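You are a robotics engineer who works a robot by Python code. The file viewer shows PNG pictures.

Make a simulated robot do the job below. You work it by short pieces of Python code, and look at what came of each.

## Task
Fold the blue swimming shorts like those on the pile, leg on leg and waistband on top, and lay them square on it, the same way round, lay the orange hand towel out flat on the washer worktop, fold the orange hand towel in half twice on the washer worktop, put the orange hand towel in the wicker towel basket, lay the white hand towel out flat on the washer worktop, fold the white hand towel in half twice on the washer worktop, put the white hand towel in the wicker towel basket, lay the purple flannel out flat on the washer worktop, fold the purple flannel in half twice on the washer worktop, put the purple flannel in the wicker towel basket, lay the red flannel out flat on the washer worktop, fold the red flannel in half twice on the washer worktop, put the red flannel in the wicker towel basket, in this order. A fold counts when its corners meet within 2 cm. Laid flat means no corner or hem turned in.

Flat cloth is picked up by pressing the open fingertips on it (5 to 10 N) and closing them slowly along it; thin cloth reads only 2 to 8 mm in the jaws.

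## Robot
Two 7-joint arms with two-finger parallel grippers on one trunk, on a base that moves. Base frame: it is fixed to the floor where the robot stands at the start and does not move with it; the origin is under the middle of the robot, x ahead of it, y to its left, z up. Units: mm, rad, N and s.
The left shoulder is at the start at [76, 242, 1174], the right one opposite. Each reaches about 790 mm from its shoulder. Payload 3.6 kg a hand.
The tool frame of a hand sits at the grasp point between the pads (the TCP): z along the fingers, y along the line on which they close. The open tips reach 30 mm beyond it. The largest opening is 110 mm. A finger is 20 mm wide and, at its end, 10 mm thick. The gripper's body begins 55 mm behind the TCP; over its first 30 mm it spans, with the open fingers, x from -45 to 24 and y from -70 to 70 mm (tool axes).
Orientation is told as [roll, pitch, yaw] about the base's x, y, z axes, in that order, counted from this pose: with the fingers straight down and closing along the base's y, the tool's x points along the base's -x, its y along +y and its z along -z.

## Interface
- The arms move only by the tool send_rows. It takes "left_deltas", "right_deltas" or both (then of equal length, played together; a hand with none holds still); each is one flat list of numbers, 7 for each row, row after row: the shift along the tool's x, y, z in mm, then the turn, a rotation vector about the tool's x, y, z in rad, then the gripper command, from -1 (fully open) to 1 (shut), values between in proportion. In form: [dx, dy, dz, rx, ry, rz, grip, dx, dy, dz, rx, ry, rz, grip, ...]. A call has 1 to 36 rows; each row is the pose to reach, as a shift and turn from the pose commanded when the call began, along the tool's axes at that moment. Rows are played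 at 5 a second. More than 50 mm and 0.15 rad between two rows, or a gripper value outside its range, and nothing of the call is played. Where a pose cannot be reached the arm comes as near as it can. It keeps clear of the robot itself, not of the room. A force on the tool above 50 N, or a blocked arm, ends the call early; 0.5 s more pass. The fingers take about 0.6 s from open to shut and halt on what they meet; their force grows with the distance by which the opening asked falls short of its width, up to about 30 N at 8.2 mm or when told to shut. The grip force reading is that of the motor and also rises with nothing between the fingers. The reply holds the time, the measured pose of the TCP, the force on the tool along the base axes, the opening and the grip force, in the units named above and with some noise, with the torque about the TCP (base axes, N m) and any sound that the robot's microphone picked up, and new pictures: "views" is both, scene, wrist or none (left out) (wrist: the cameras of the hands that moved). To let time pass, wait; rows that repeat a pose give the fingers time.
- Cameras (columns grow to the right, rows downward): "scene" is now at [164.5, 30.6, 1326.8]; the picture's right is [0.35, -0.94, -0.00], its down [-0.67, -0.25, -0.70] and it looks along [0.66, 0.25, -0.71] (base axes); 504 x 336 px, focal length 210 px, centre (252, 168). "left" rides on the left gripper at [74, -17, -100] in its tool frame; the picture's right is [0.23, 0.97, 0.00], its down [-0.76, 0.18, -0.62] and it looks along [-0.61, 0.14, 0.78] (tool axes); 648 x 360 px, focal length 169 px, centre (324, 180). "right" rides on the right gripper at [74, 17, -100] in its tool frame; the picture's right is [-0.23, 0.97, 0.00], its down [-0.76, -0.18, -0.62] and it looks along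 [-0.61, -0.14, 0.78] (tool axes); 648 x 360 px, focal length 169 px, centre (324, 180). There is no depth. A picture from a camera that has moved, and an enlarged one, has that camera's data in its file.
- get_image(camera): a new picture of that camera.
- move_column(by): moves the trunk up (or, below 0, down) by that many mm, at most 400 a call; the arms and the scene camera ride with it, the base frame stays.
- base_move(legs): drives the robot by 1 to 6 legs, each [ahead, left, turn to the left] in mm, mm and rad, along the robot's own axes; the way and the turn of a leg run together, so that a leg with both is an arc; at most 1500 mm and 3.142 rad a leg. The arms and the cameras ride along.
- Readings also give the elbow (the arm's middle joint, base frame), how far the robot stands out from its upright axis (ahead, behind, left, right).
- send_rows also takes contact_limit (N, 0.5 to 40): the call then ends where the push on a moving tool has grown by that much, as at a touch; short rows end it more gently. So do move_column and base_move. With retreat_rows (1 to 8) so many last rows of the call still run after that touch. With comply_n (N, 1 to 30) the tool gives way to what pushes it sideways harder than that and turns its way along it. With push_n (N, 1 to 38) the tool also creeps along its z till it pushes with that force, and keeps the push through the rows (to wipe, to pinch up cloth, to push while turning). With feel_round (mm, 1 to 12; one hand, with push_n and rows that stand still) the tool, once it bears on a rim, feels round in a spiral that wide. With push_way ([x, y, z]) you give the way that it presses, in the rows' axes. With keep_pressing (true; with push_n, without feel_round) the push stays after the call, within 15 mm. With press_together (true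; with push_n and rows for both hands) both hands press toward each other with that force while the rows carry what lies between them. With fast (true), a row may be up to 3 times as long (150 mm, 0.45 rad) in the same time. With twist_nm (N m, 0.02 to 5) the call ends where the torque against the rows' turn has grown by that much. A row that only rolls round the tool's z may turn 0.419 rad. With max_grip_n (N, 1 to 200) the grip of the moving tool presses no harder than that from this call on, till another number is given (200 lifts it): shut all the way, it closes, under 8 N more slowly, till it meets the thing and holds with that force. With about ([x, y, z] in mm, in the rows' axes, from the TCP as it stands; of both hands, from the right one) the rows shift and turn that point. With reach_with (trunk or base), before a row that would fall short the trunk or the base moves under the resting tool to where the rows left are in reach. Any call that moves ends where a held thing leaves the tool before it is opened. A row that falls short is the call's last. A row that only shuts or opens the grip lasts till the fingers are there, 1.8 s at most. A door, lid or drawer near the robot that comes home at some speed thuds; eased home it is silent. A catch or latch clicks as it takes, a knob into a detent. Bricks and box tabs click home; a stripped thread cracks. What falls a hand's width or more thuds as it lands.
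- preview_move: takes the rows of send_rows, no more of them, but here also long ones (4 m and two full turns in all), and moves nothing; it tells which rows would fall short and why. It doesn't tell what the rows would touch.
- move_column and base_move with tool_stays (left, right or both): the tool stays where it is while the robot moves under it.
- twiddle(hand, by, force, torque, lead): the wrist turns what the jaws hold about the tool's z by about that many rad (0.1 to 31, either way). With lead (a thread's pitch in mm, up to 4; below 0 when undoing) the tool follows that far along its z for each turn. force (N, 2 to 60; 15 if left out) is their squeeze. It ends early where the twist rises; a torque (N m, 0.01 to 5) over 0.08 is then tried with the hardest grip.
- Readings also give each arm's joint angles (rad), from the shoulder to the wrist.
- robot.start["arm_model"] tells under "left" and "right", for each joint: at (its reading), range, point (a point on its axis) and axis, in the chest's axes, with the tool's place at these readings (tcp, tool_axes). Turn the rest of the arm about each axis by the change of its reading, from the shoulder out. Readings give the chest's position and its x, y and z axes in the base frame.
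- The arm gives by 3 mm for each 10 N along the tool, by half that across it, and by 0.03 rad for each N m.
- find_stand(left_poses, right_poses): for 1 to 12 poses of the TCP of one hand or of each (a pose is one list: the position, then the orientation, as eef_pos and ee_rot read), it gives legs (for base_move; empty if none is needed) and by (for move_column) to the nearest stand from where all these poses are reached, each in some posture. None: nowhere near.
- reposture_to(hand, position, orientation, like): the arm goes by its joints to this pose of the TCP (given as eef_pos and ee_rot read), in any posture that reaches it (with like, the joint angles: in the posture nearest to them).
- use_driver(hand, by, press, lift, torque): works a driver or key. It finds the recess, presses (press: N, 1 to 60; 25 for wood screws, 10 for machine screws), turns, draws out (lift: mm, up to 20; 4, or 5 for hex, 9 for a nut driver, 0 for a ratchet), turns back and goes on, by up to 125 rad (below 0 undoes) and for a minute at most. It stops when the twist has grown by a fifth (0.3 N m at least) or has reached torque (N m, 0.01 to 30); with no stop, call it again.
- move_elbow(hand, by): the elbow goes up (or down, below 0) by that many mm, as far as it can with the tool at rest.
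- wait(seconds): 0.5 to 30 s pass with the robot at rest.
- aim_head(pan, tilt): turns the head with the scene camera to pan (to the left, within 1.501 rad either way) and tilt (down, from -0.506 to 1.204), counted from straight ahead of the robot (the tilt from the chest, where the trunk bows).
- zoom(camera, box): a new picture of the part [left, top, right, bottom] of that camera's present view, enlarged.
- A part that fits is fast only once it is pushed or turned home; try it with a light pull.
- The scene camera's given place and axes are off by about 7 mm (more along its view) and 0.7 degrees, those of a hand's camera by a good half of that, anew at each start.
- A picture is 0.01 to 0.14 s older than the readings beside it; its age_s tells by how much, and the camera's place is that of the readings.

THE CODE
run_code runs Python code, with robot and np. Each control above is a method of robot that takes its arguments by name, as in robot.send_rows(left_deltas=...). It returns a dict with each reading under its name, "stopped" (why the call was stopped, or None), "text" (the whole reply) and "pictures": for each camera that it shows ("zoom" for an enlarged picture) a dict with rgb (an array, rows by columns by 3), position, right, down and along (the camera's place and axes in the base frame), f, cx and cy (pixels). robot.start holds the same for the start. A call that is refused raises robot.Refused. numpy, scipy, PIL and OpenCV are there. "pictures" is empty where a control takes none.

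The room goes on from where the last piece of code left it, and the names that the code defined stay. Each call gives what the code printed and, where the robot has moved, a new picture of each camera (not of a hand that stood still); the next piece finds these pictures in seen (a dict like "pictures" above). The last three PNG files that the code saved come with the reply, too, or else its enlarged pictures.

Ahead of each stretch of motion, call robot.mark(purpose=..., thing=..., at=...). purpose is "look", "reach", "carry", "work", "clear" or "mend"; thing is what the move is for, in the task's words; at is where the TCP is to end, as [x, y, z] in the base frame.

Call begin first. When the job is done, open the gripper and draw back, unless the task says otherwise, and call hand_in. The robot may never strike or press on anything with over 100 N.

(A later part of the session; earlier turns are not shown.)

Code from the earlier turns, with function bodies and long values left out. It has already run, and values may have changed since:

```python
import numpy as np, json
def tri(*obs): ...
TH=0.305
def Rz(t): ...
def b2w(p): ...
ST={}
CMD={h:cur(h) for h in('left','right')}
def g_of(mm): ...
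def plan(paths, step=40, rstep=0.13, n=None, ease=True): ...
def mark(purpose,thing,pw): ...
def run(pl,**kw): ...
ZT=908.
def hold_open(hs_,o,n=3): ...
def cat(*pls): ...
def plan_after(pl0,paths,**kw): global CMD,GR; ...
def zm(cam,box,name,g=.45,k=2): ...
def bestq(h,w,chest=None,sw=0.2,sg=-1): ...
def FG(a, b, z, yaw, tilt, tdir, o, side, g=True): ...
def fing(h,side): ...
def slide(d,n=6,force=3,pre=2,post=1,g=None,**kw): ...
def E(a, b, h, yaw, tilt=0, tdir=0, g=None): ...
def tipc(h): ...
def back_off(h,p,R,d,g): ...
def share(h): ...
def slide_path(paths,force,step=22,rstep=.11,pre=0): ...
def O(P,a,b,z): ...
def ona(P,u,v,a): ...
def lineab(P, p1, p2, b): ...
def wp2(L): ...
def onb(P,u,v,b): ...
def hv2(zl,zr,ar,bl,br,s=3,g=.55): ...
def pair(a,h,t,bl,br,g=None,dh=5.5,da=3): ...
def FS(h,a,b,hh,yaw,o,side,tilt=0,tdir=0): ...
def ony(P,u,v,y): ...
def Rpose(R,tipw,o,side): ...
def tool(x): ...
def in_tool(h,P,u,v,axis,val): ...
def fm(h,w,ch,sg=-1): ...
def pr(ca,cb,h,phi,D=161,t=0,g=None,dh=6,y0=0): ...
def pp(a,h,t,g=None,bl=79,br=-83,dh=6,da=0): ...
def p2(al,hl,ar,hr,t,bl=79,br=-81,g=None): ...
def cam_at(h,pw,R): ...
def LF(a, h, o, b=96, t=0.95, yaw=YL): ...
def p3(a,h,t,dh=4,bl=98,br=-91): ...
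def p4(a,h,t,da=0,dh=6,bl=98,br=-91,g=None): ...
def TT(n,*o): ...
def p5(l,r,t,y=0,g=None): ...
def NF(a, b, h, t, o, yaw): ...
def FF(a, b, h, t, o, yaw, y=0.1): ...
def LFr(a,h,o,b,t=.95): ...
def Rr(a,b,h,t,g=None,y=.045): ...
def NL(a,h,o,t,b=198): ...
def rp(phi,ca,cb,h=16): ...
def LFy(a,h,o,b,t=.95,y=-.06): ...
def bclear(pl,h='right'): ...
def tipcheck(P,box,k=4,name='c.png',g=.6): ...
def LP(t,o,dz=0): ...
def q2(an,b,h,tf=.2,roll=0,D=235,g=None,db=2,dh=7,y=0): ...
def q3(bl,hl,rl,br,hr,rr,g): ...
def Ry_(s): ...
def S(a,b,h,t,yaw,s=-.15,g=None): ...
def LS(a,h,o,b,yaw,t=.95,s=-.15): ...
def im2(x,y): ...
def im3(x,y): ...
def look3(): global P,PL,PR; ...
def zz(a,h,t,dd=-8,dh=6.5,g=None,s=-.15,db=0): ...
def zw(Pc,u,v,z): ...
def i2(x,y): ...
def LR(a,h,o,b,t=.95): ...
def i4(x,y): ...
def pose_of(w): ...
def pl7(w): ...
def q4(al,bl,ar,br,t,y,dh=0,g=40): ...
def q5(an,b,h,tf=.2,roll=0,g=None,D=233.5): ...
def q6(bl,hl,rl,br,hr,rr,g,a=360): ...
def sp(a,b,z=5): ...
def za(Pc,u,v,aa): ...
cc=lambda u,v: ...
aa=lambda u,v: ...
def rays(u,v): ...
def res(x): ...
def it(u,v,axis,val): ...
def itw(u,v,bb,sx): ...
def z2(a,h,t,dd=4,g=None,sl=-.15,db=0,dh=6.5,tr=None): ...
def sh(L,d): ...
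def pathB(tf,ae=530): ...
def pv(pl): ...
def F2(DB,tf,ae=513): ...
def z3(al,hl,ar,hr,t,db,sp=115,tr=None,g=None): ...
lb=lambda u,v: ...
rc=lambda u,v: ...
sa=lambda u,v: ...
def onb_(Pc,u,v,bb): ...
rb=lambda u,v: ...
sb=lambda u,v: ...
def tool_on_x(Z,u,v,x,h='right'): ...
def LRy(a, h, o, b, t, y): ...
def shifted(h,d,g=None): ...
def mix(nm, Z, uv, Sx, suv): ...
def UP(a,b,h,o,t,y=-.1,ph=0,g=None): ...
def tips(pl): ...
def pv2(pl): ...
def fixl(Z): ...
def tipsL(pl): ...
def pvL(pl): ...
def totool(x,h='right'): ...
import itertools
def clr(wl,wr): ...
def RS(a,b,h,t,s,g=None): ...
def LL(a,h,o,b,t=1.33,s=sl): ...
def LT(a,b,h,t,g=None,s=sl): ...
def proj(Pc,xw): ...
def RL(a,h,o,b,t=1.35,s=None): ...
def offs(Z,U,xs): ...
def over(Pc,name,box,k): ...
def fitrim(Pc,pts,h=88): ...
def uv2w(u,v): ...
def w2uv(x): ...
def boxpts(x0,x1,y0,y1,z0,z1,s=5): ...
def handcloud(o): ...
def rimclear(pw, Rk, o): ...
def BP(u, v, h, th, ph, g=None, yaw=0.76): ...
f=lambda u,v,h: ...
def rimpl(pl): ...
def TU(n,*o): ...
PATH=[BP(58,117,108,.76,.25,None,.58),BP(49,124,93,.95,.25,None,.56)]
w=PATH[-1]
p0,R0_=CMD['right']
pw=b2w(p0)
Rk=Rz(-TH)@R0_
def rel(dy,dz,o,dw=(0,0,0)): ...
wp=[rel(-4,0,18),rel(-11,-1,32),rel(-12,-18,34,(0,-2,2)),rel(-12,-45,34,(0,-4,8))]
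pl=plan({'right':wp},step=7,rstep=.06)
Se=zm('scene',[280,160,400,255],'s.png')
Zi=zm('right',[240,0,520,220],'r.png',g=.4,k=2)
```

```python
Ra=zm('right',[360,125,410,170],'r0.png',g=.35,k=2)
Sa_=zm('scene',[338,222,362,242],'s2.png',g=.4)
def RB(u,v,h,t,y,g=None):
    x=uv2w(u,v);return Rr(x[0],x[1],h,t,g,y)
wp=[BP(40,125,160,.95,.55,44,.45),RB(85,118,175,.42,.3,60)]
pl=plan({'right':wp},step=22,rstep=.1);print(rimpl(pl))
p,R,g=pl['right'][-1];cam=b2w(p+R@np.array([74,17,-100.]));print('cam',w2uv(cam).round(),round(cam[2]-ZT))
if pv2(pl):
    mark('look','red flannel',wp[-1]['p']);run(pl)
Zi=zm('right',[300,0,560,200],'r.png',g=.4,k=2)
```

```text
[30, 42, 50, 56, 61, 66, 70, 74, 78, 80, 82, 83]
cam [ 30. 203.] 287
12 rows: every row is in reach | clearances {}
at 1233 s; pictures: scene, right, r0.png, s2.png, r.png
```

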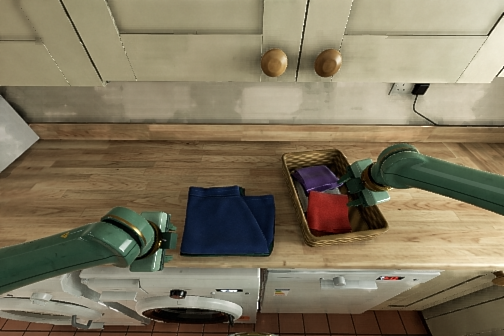

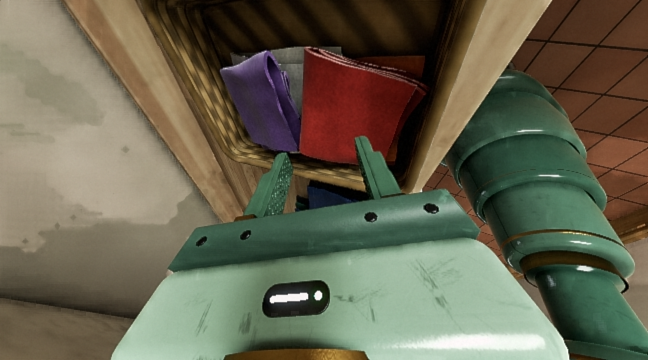

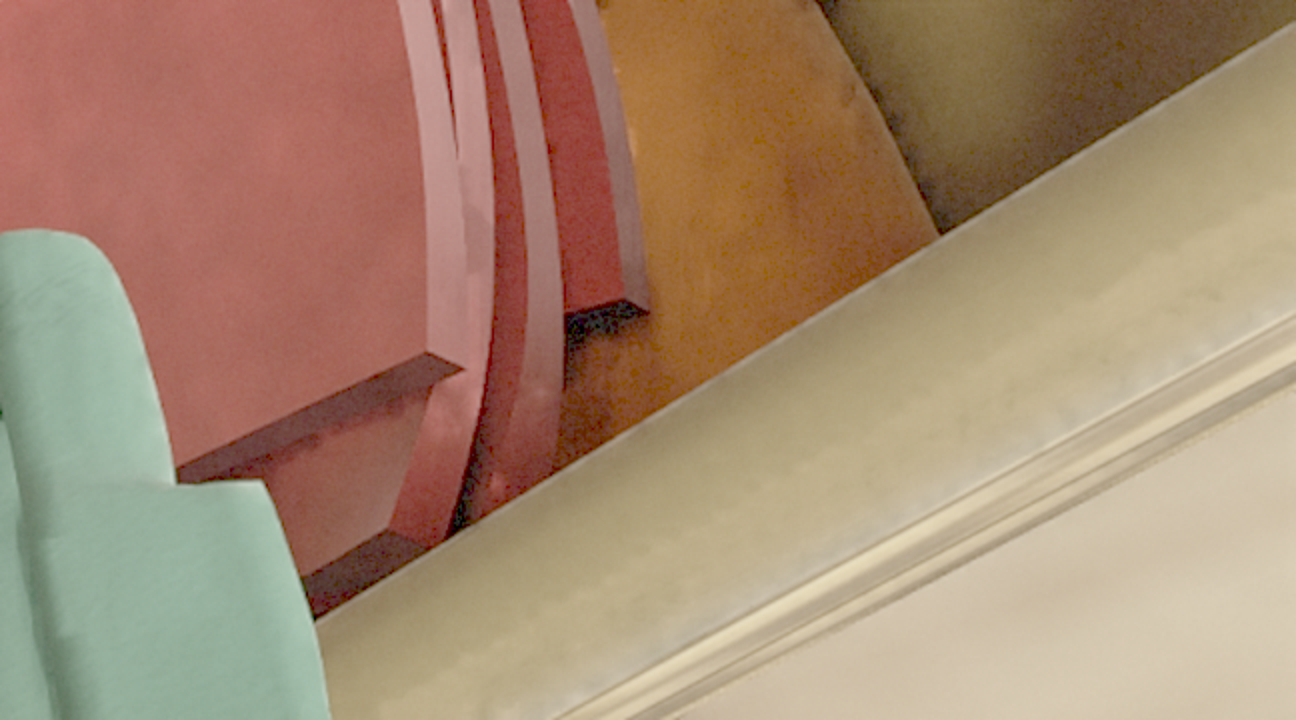

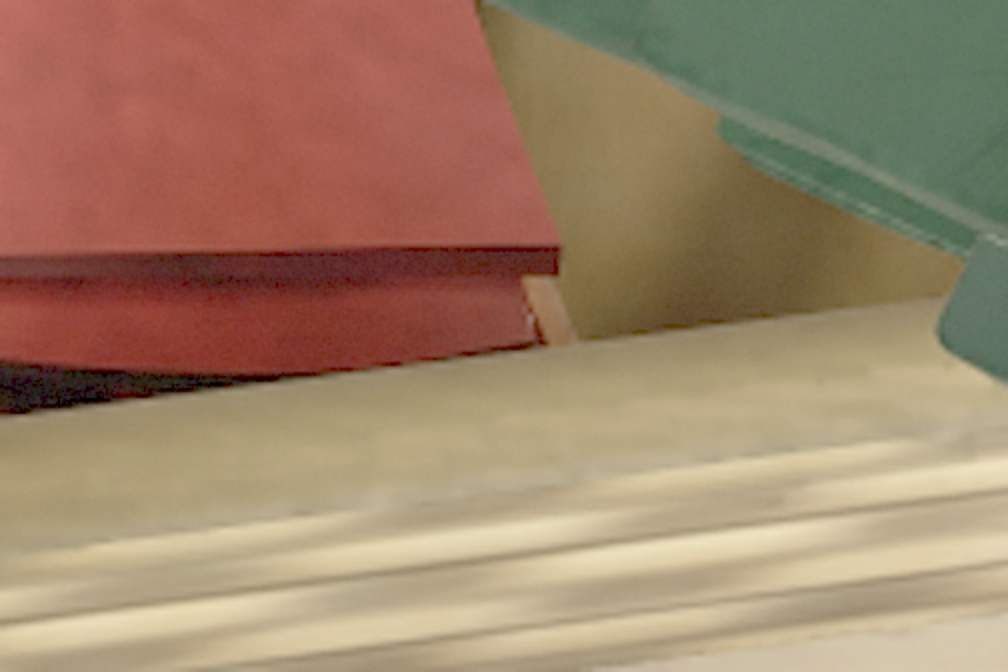

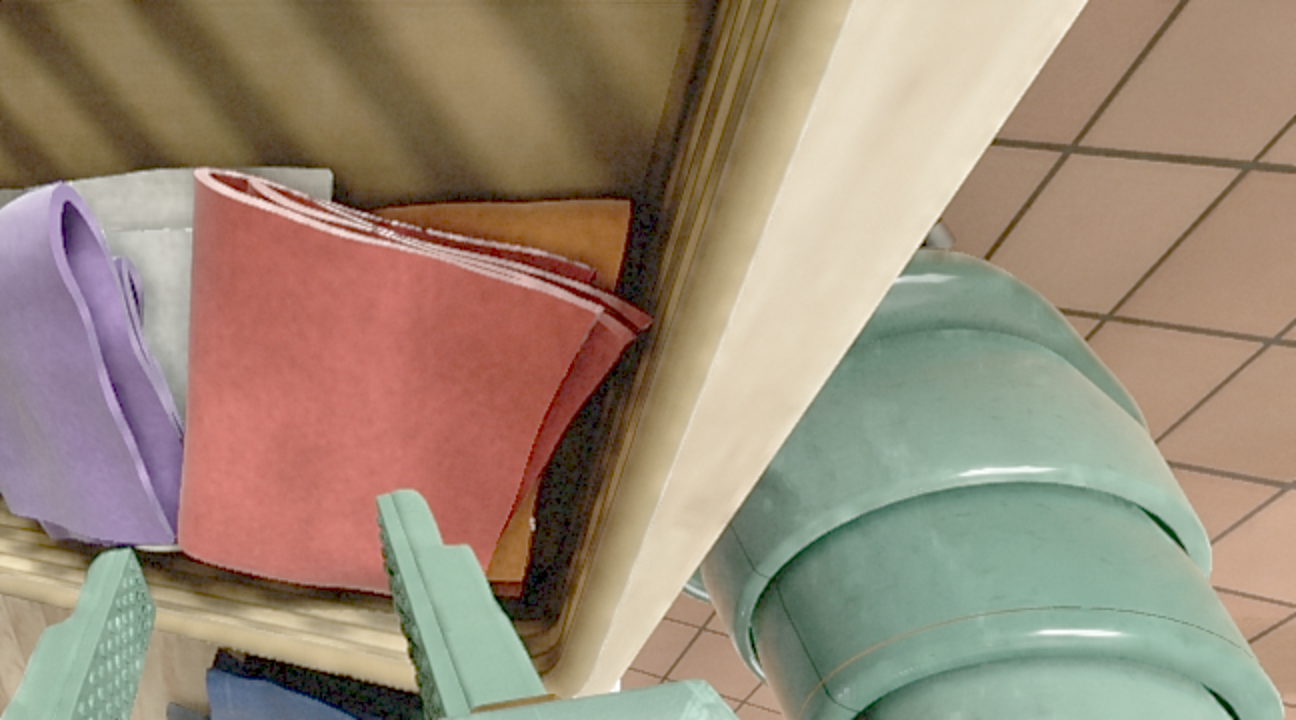

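```python
Rb=zm('right',[400,68,440,100],'r.png',g=.35,k=2)
Rw_=zm('right',[280,38,360,78],'r2.png',g=.45,k=2)
```

```text
at 1233 s; pictures: r.png, r2.png
```

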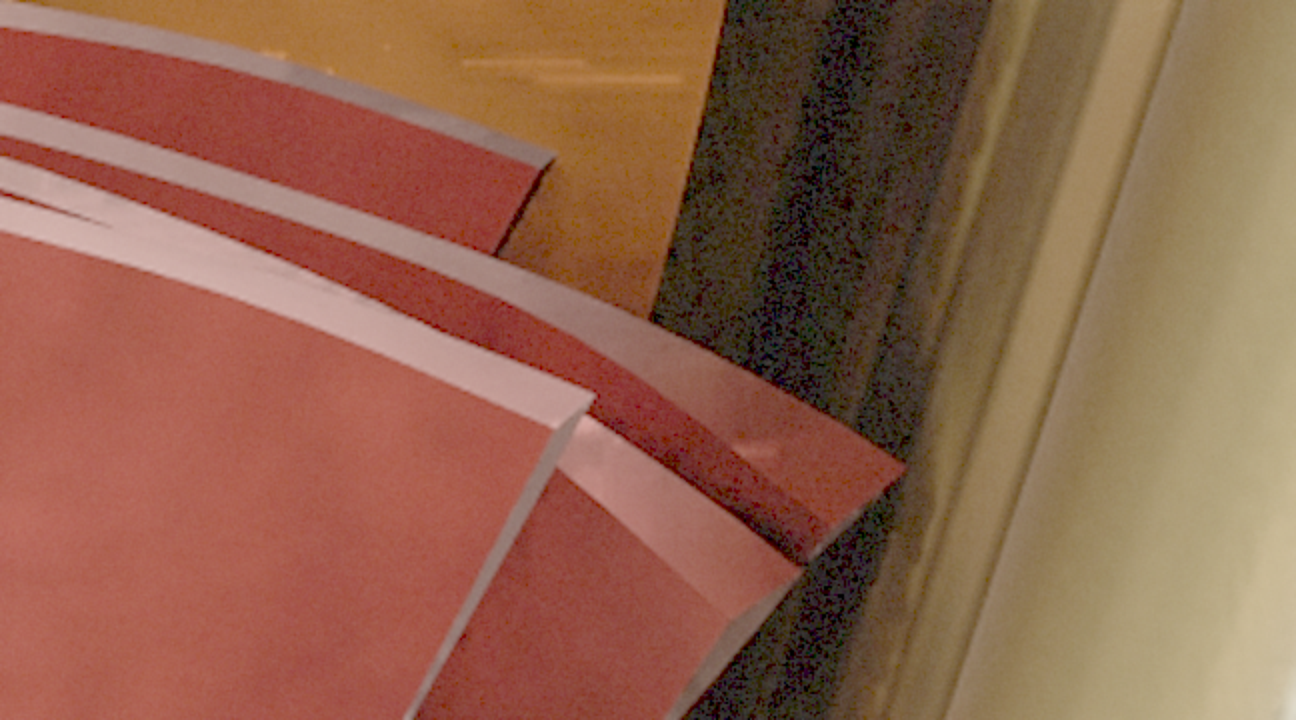

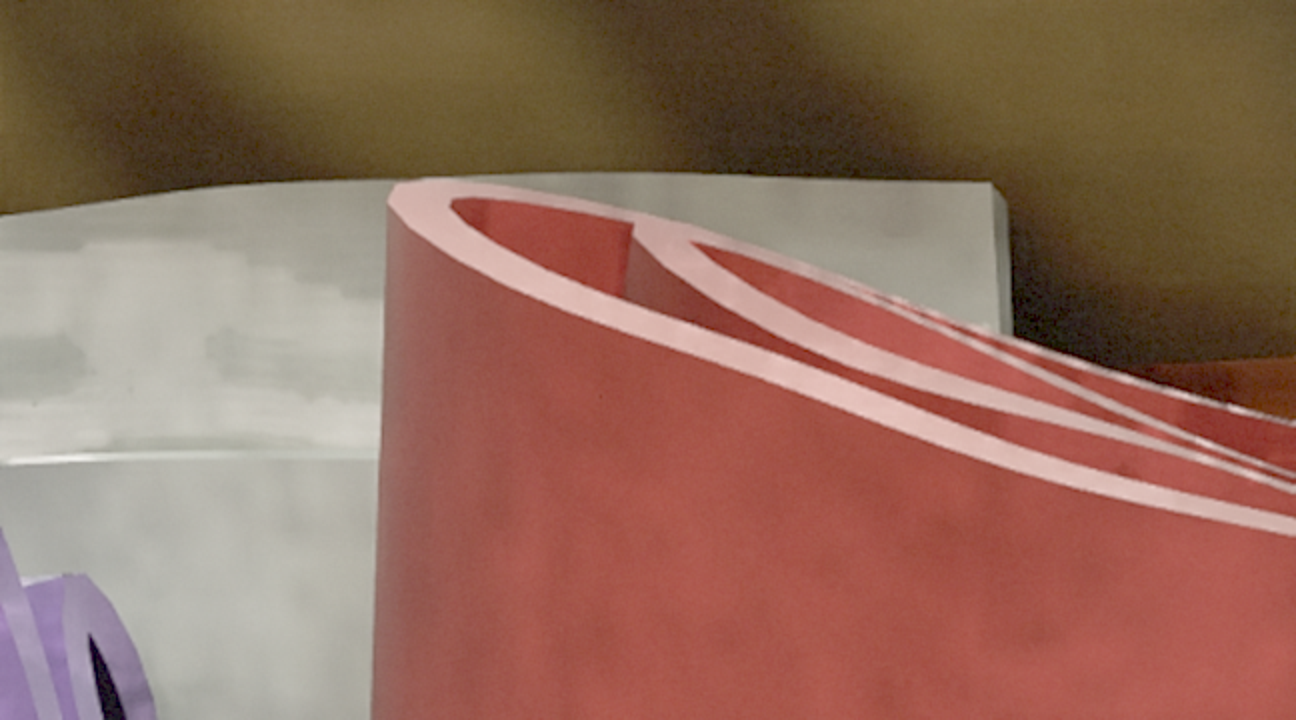

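```python
def TV(n,*o):
    x,res=tri(*o);x=b2w(x)-[0,0,ZT];q=np.r_[w2uv(x),x[2]];print(n,q.round(1),res);return q
C={}
C['OU']=(TV('OUt',(Ra,428,352),(Rb,553,430))+TV('OUb',(Ra,465,370),(Rb,595,397)))/2
C['B']=(TV('Bt',(Ra,625,298),(Rb,538,170))+TV('Bb',(Ra,650,313),(Rb,557,157)))/2
it=TV('IUt',(Ra,388,530),(Rb,730,620))
def ray_uv(Pc,u,v,h): x=zw(Pc,u,v,h);return np.r_[w2uv(x),h]
C['IU']=ray_uv(Rb,768,593,it[2]-1.5)
for dh in (-2,-5,-8,-12):
    C['T']=ray_uv(Rb,867,497,C['IU'][2]+dh)
    print(dh,C['T'].round(1),{p+'-'+q:(np.hypot(*(C[p]-C[q])[:2]).round(1).item(),np.linalg.norm(C[p]-C[q]).round(1).item()) for p,q in itertools.combinations(C,2)})
print(C)
```

```text
OUt [ 22.7 147.1  72.5] [1.3 1.3]
OUb [ 21.2 147.7  69.6] [1.4 1.4]
Bt [ 25.8 153.2  51. ] [1.2 1.2]
Bb [ 25.  153.   47.2] [1.2 1.2]
IUt [ 13.1 139.6  73.3] [1.4 1.4]
-2 [  9.3 145.3  69.8] {'OU-B': (6.6, 22.9), 'OU-IU': (11.2, 11.3), 'OU-T': (12.8, 12.9), 'B-IU': (17.4, 28.6), 'B-T': (17.8, 27.3), 'IU-T': (4.8, 5.2)}
-5 [  9.  144.5  66.8] {'OU-B': (6.6, 22.9), 'OU-IU': (11.2, 11.3), 'OU-T': (13.2, 13.9), 'B-IU': (17.4, 28.6), 'B-T': (18.5, 25.6), 'IU-T': (4.4, 6.7)}
-8 [  8.8 143.8  63.8] {'OU-B': (6.6, 22.9), 'OU-IU': (11.2, 11.3), 'OU-T': (13.6, 15.4), 'B-IU': (17.4, 28.6), 'B-T': (19.0, 24.0), 'IU-T': (4.1, 9.0)}
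-12 [  8.5 142.7  59.8] {'OU-B': (6.6, 22.9), 'OU-IU': (11.2, 11.3), 'OU-T': (14.3, 18.2), 'B-IU': (17.4, 28.6), 'B-T': (19.9, 22.6), 'IU-T': (4.0, 12.7)}
{'OU': array([ 21.96575909, 147.42158798,  71.05      ]), 'B': array([ 25.39432584, 153.09476434,  49.1       ]), 'IU': array([ 12.34857495, 141.59559561,  71.8       ]), 'T': array([  8.47238132, 142.70244831,  59.8       ])}
at 1233 s; pictures: none, as the robot has not moved
```

```python
Ro_=zm('right',[365,148,405,178],'r.png',g=.33,k=2)
Rp=zm('right',[275,128,325,162],'r2.png',g=.38,k=2)
Sp=zm('scene',[298,180,322,202],'s.png',g=.4)
```

```text
at 1233 s; pictures: r.png, r2.png, s.png
```

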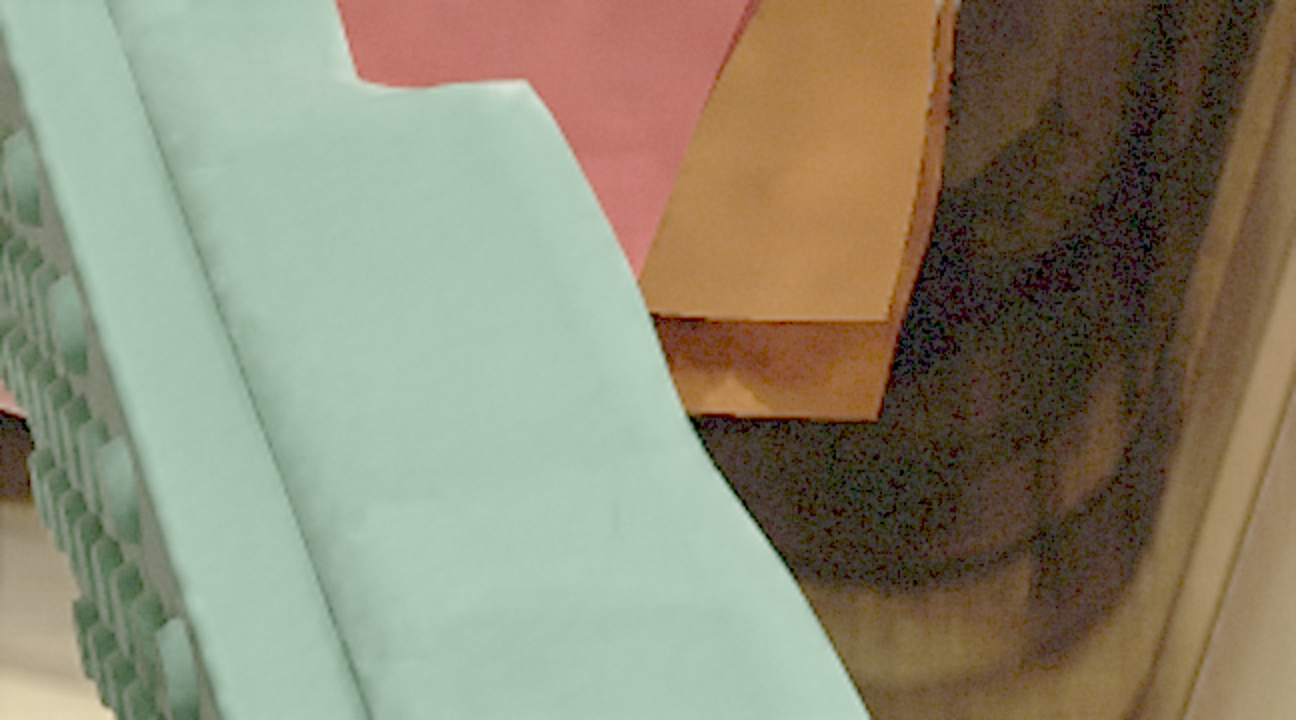

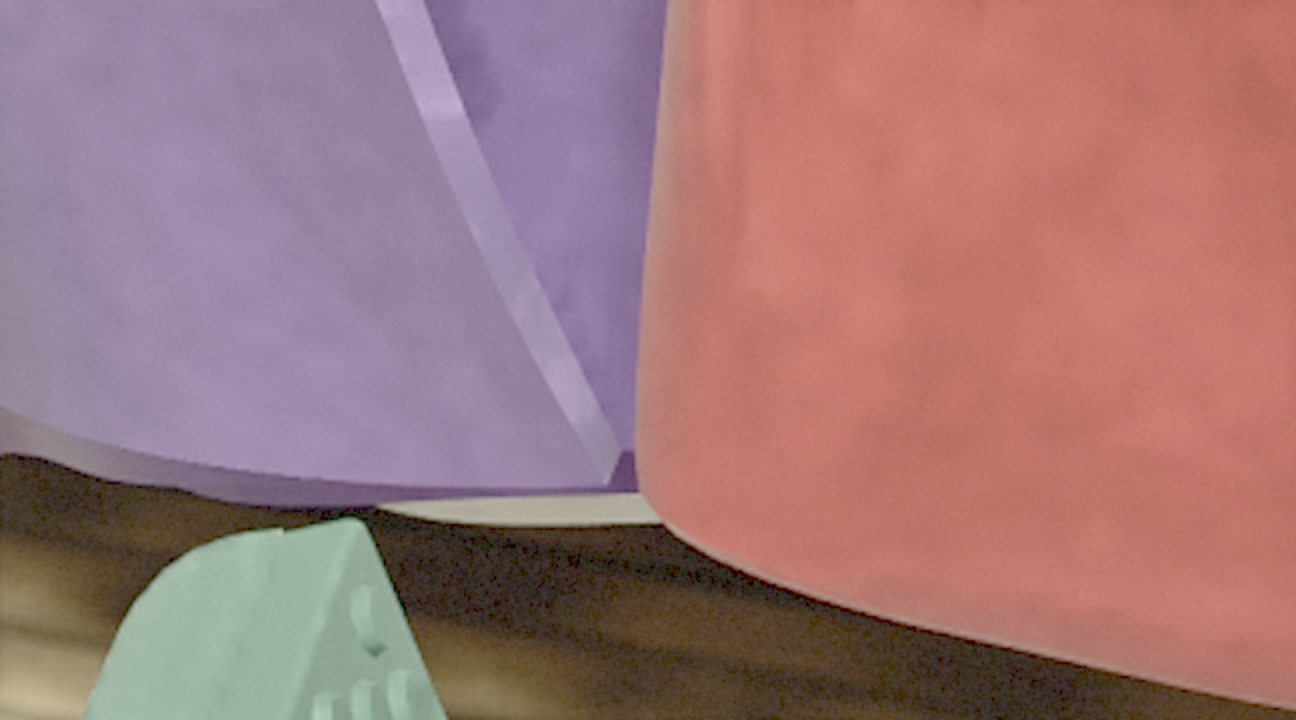

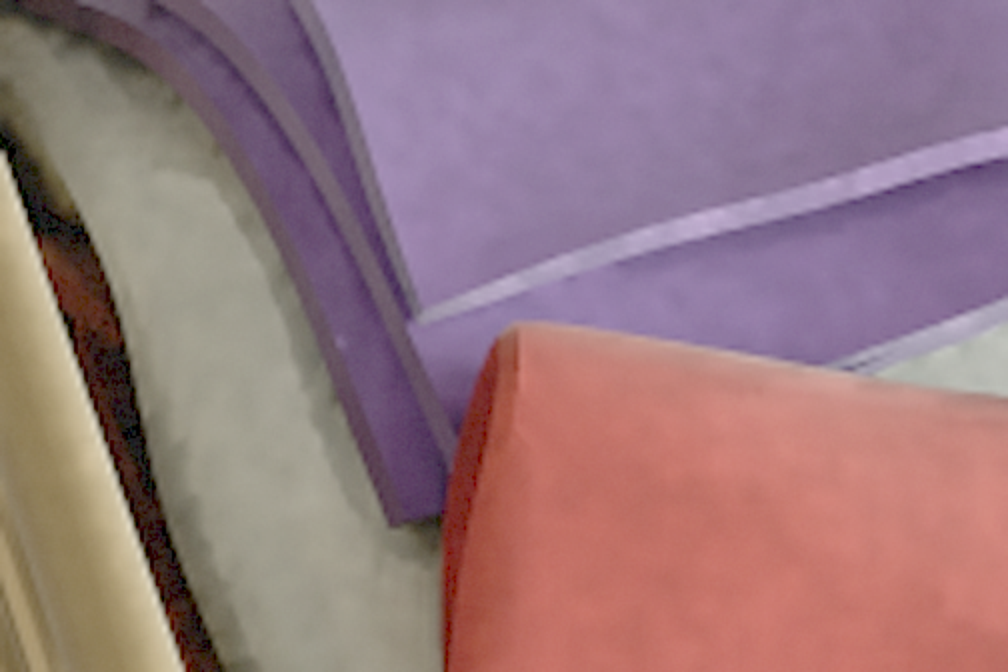

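```python
w=Rr(400,-880,215,.4,70,.1)
print(w)
pl=plan({'right':[w]})
try:
    print(pv2(pl))
except Exception as e:
    print('pv2',e)
try:
    print(rimpl(pl))
except Exception as e:
    print('rimpl',e)
```

```text
{'p': array([ 388.37581382, -881.16630891, 1150.63182982]), 'yaw': -4.61238898038469, 'tilt': 0.4, 'tdir': 0.1, 'g': -0.2727272727272727}
6 rows: every row is in reach | clearances {}
True
[79, 79, 87, 102, 114, 121]
at 1233 s; pictures: scene
```

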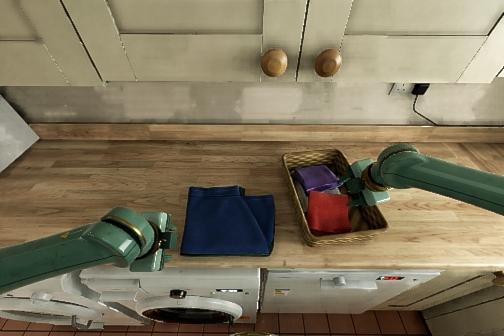

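```python
mark('clear','red flannel',w['p'])
r=run(pl)
print(r['stopped'])
print(r['text'][:1200])
zm('scene',[160,130,410,280],'final_all')
zm('scene',[270,140,400,255],'final_basket')
zm('scene',[170,170,290,270],'final_pile')
```

```text
None
time: 1234.5
left_eef_pos: [479.3, -323.1, 1100.9]
left_ee_rot: [0.38, 0.0, -1.262]
left_ft_force: [0.3, -0.2, 0.2]
left_ft_torque: [0.03, 0.05, 0.01]
left_opening: 57.1
left_finger_force: 0.1
left_joint angles: [0.627, 0.941, -1.157, 2.414, 1.176, -1.929, 0.353]
left_elbow: [238.9, -113.0, 1263.0]
right_eef_pos: [634.6, -724.5, 1150.8]
right_ee_rot: [-0.398, -0.005, 1.977]
right_ft_force: [1.0, -0.2, 0.1]
right_ft_torque: [0.01, 0.13, 0.02]
right_opening: 70.4
right_finger_force: 0.0
right_joint angles: [1.162, 1.094, -1.52, 2.428, 1.309, -1.649, 0.215]
right_elbow: [561.1, -1041.7, 1355.9]
right joints allow a turn about the tool's z of: [2.793, -3.316]
trunk travel left (down, up): [-539.0, 224.0]
robot x, y, heading: [236.9, -615.3, 0.306]
stands out: [400.0, 310.0, 550.0, 570.0]
chest position: [243.3, -612.5, 1425.1]
chest axes: [[0.9534, 0.3011, -0.0176], [-0.3011, 0.9536, 0.0], [0.0168, 0.0053, 0.9998]]
head pan, tilt: [0.002, 0.799]
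stops so far: 1, the hardest at 57 N
Traceback (most recent call last):
  File "code628", line 5, in <module>
    zm('scene',[160,130,410,280],'final_all')
    ~~^^^^^^^^^^^^^^^^^^^^^^^^^^^^^^^^^^^^^^^
  File "code45", line 3, in zm
    Z=robot.zoom(camera=cam,box=box)['pictures']['zoom'];im=gam(Z['rgb'],g);im.resize((int(im.width*k),int(im.height*k)),Image.BICUBIC).save(name)
                                                                            ~~~~~~~~~~~~~~~~~~~~~~~~~~~~~~~~~~~~~~~~~~~~~~~~~~~~~~~~~~~~~~~~^^^^^^
ValueError: unknown file extension:
at 1235 s; pictures: scene, right, 4836_zoom.png
```

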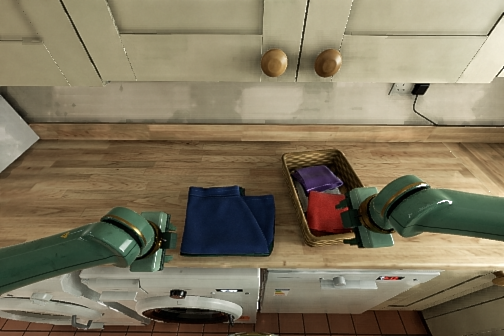

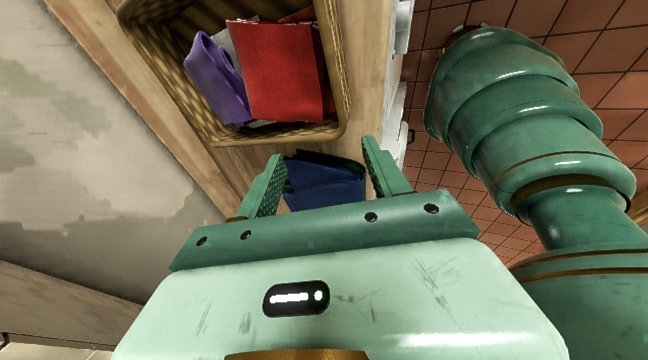

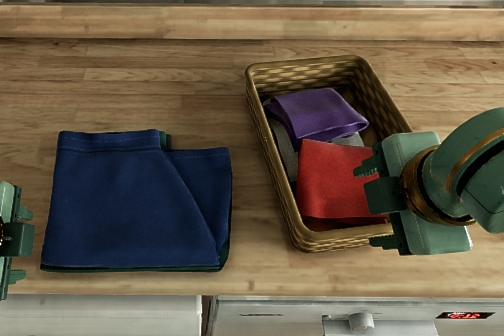

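```python
zm('right',[150,0,370,150],'final_basket.png')
zm('scene',[170,170,290,270],'final_pile.png')
```

```text
at 1235 s; pictures: final_basket.png, final_pile.png
```

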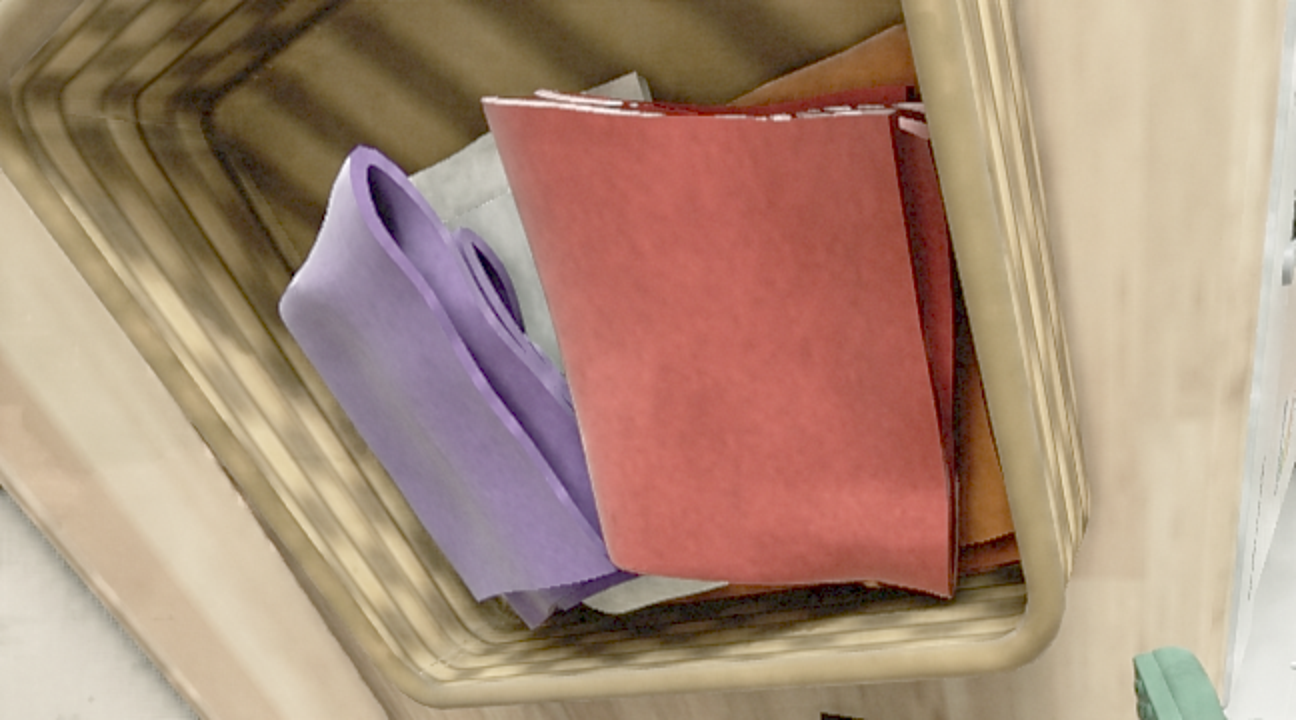

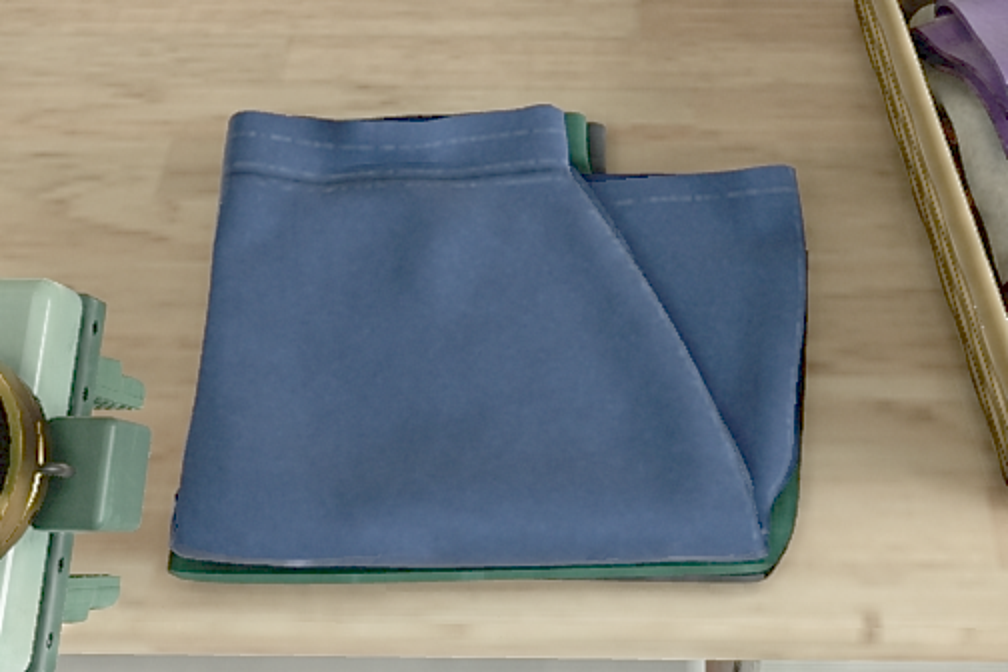

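Request:
hand_in()

```text
Handed in.
```

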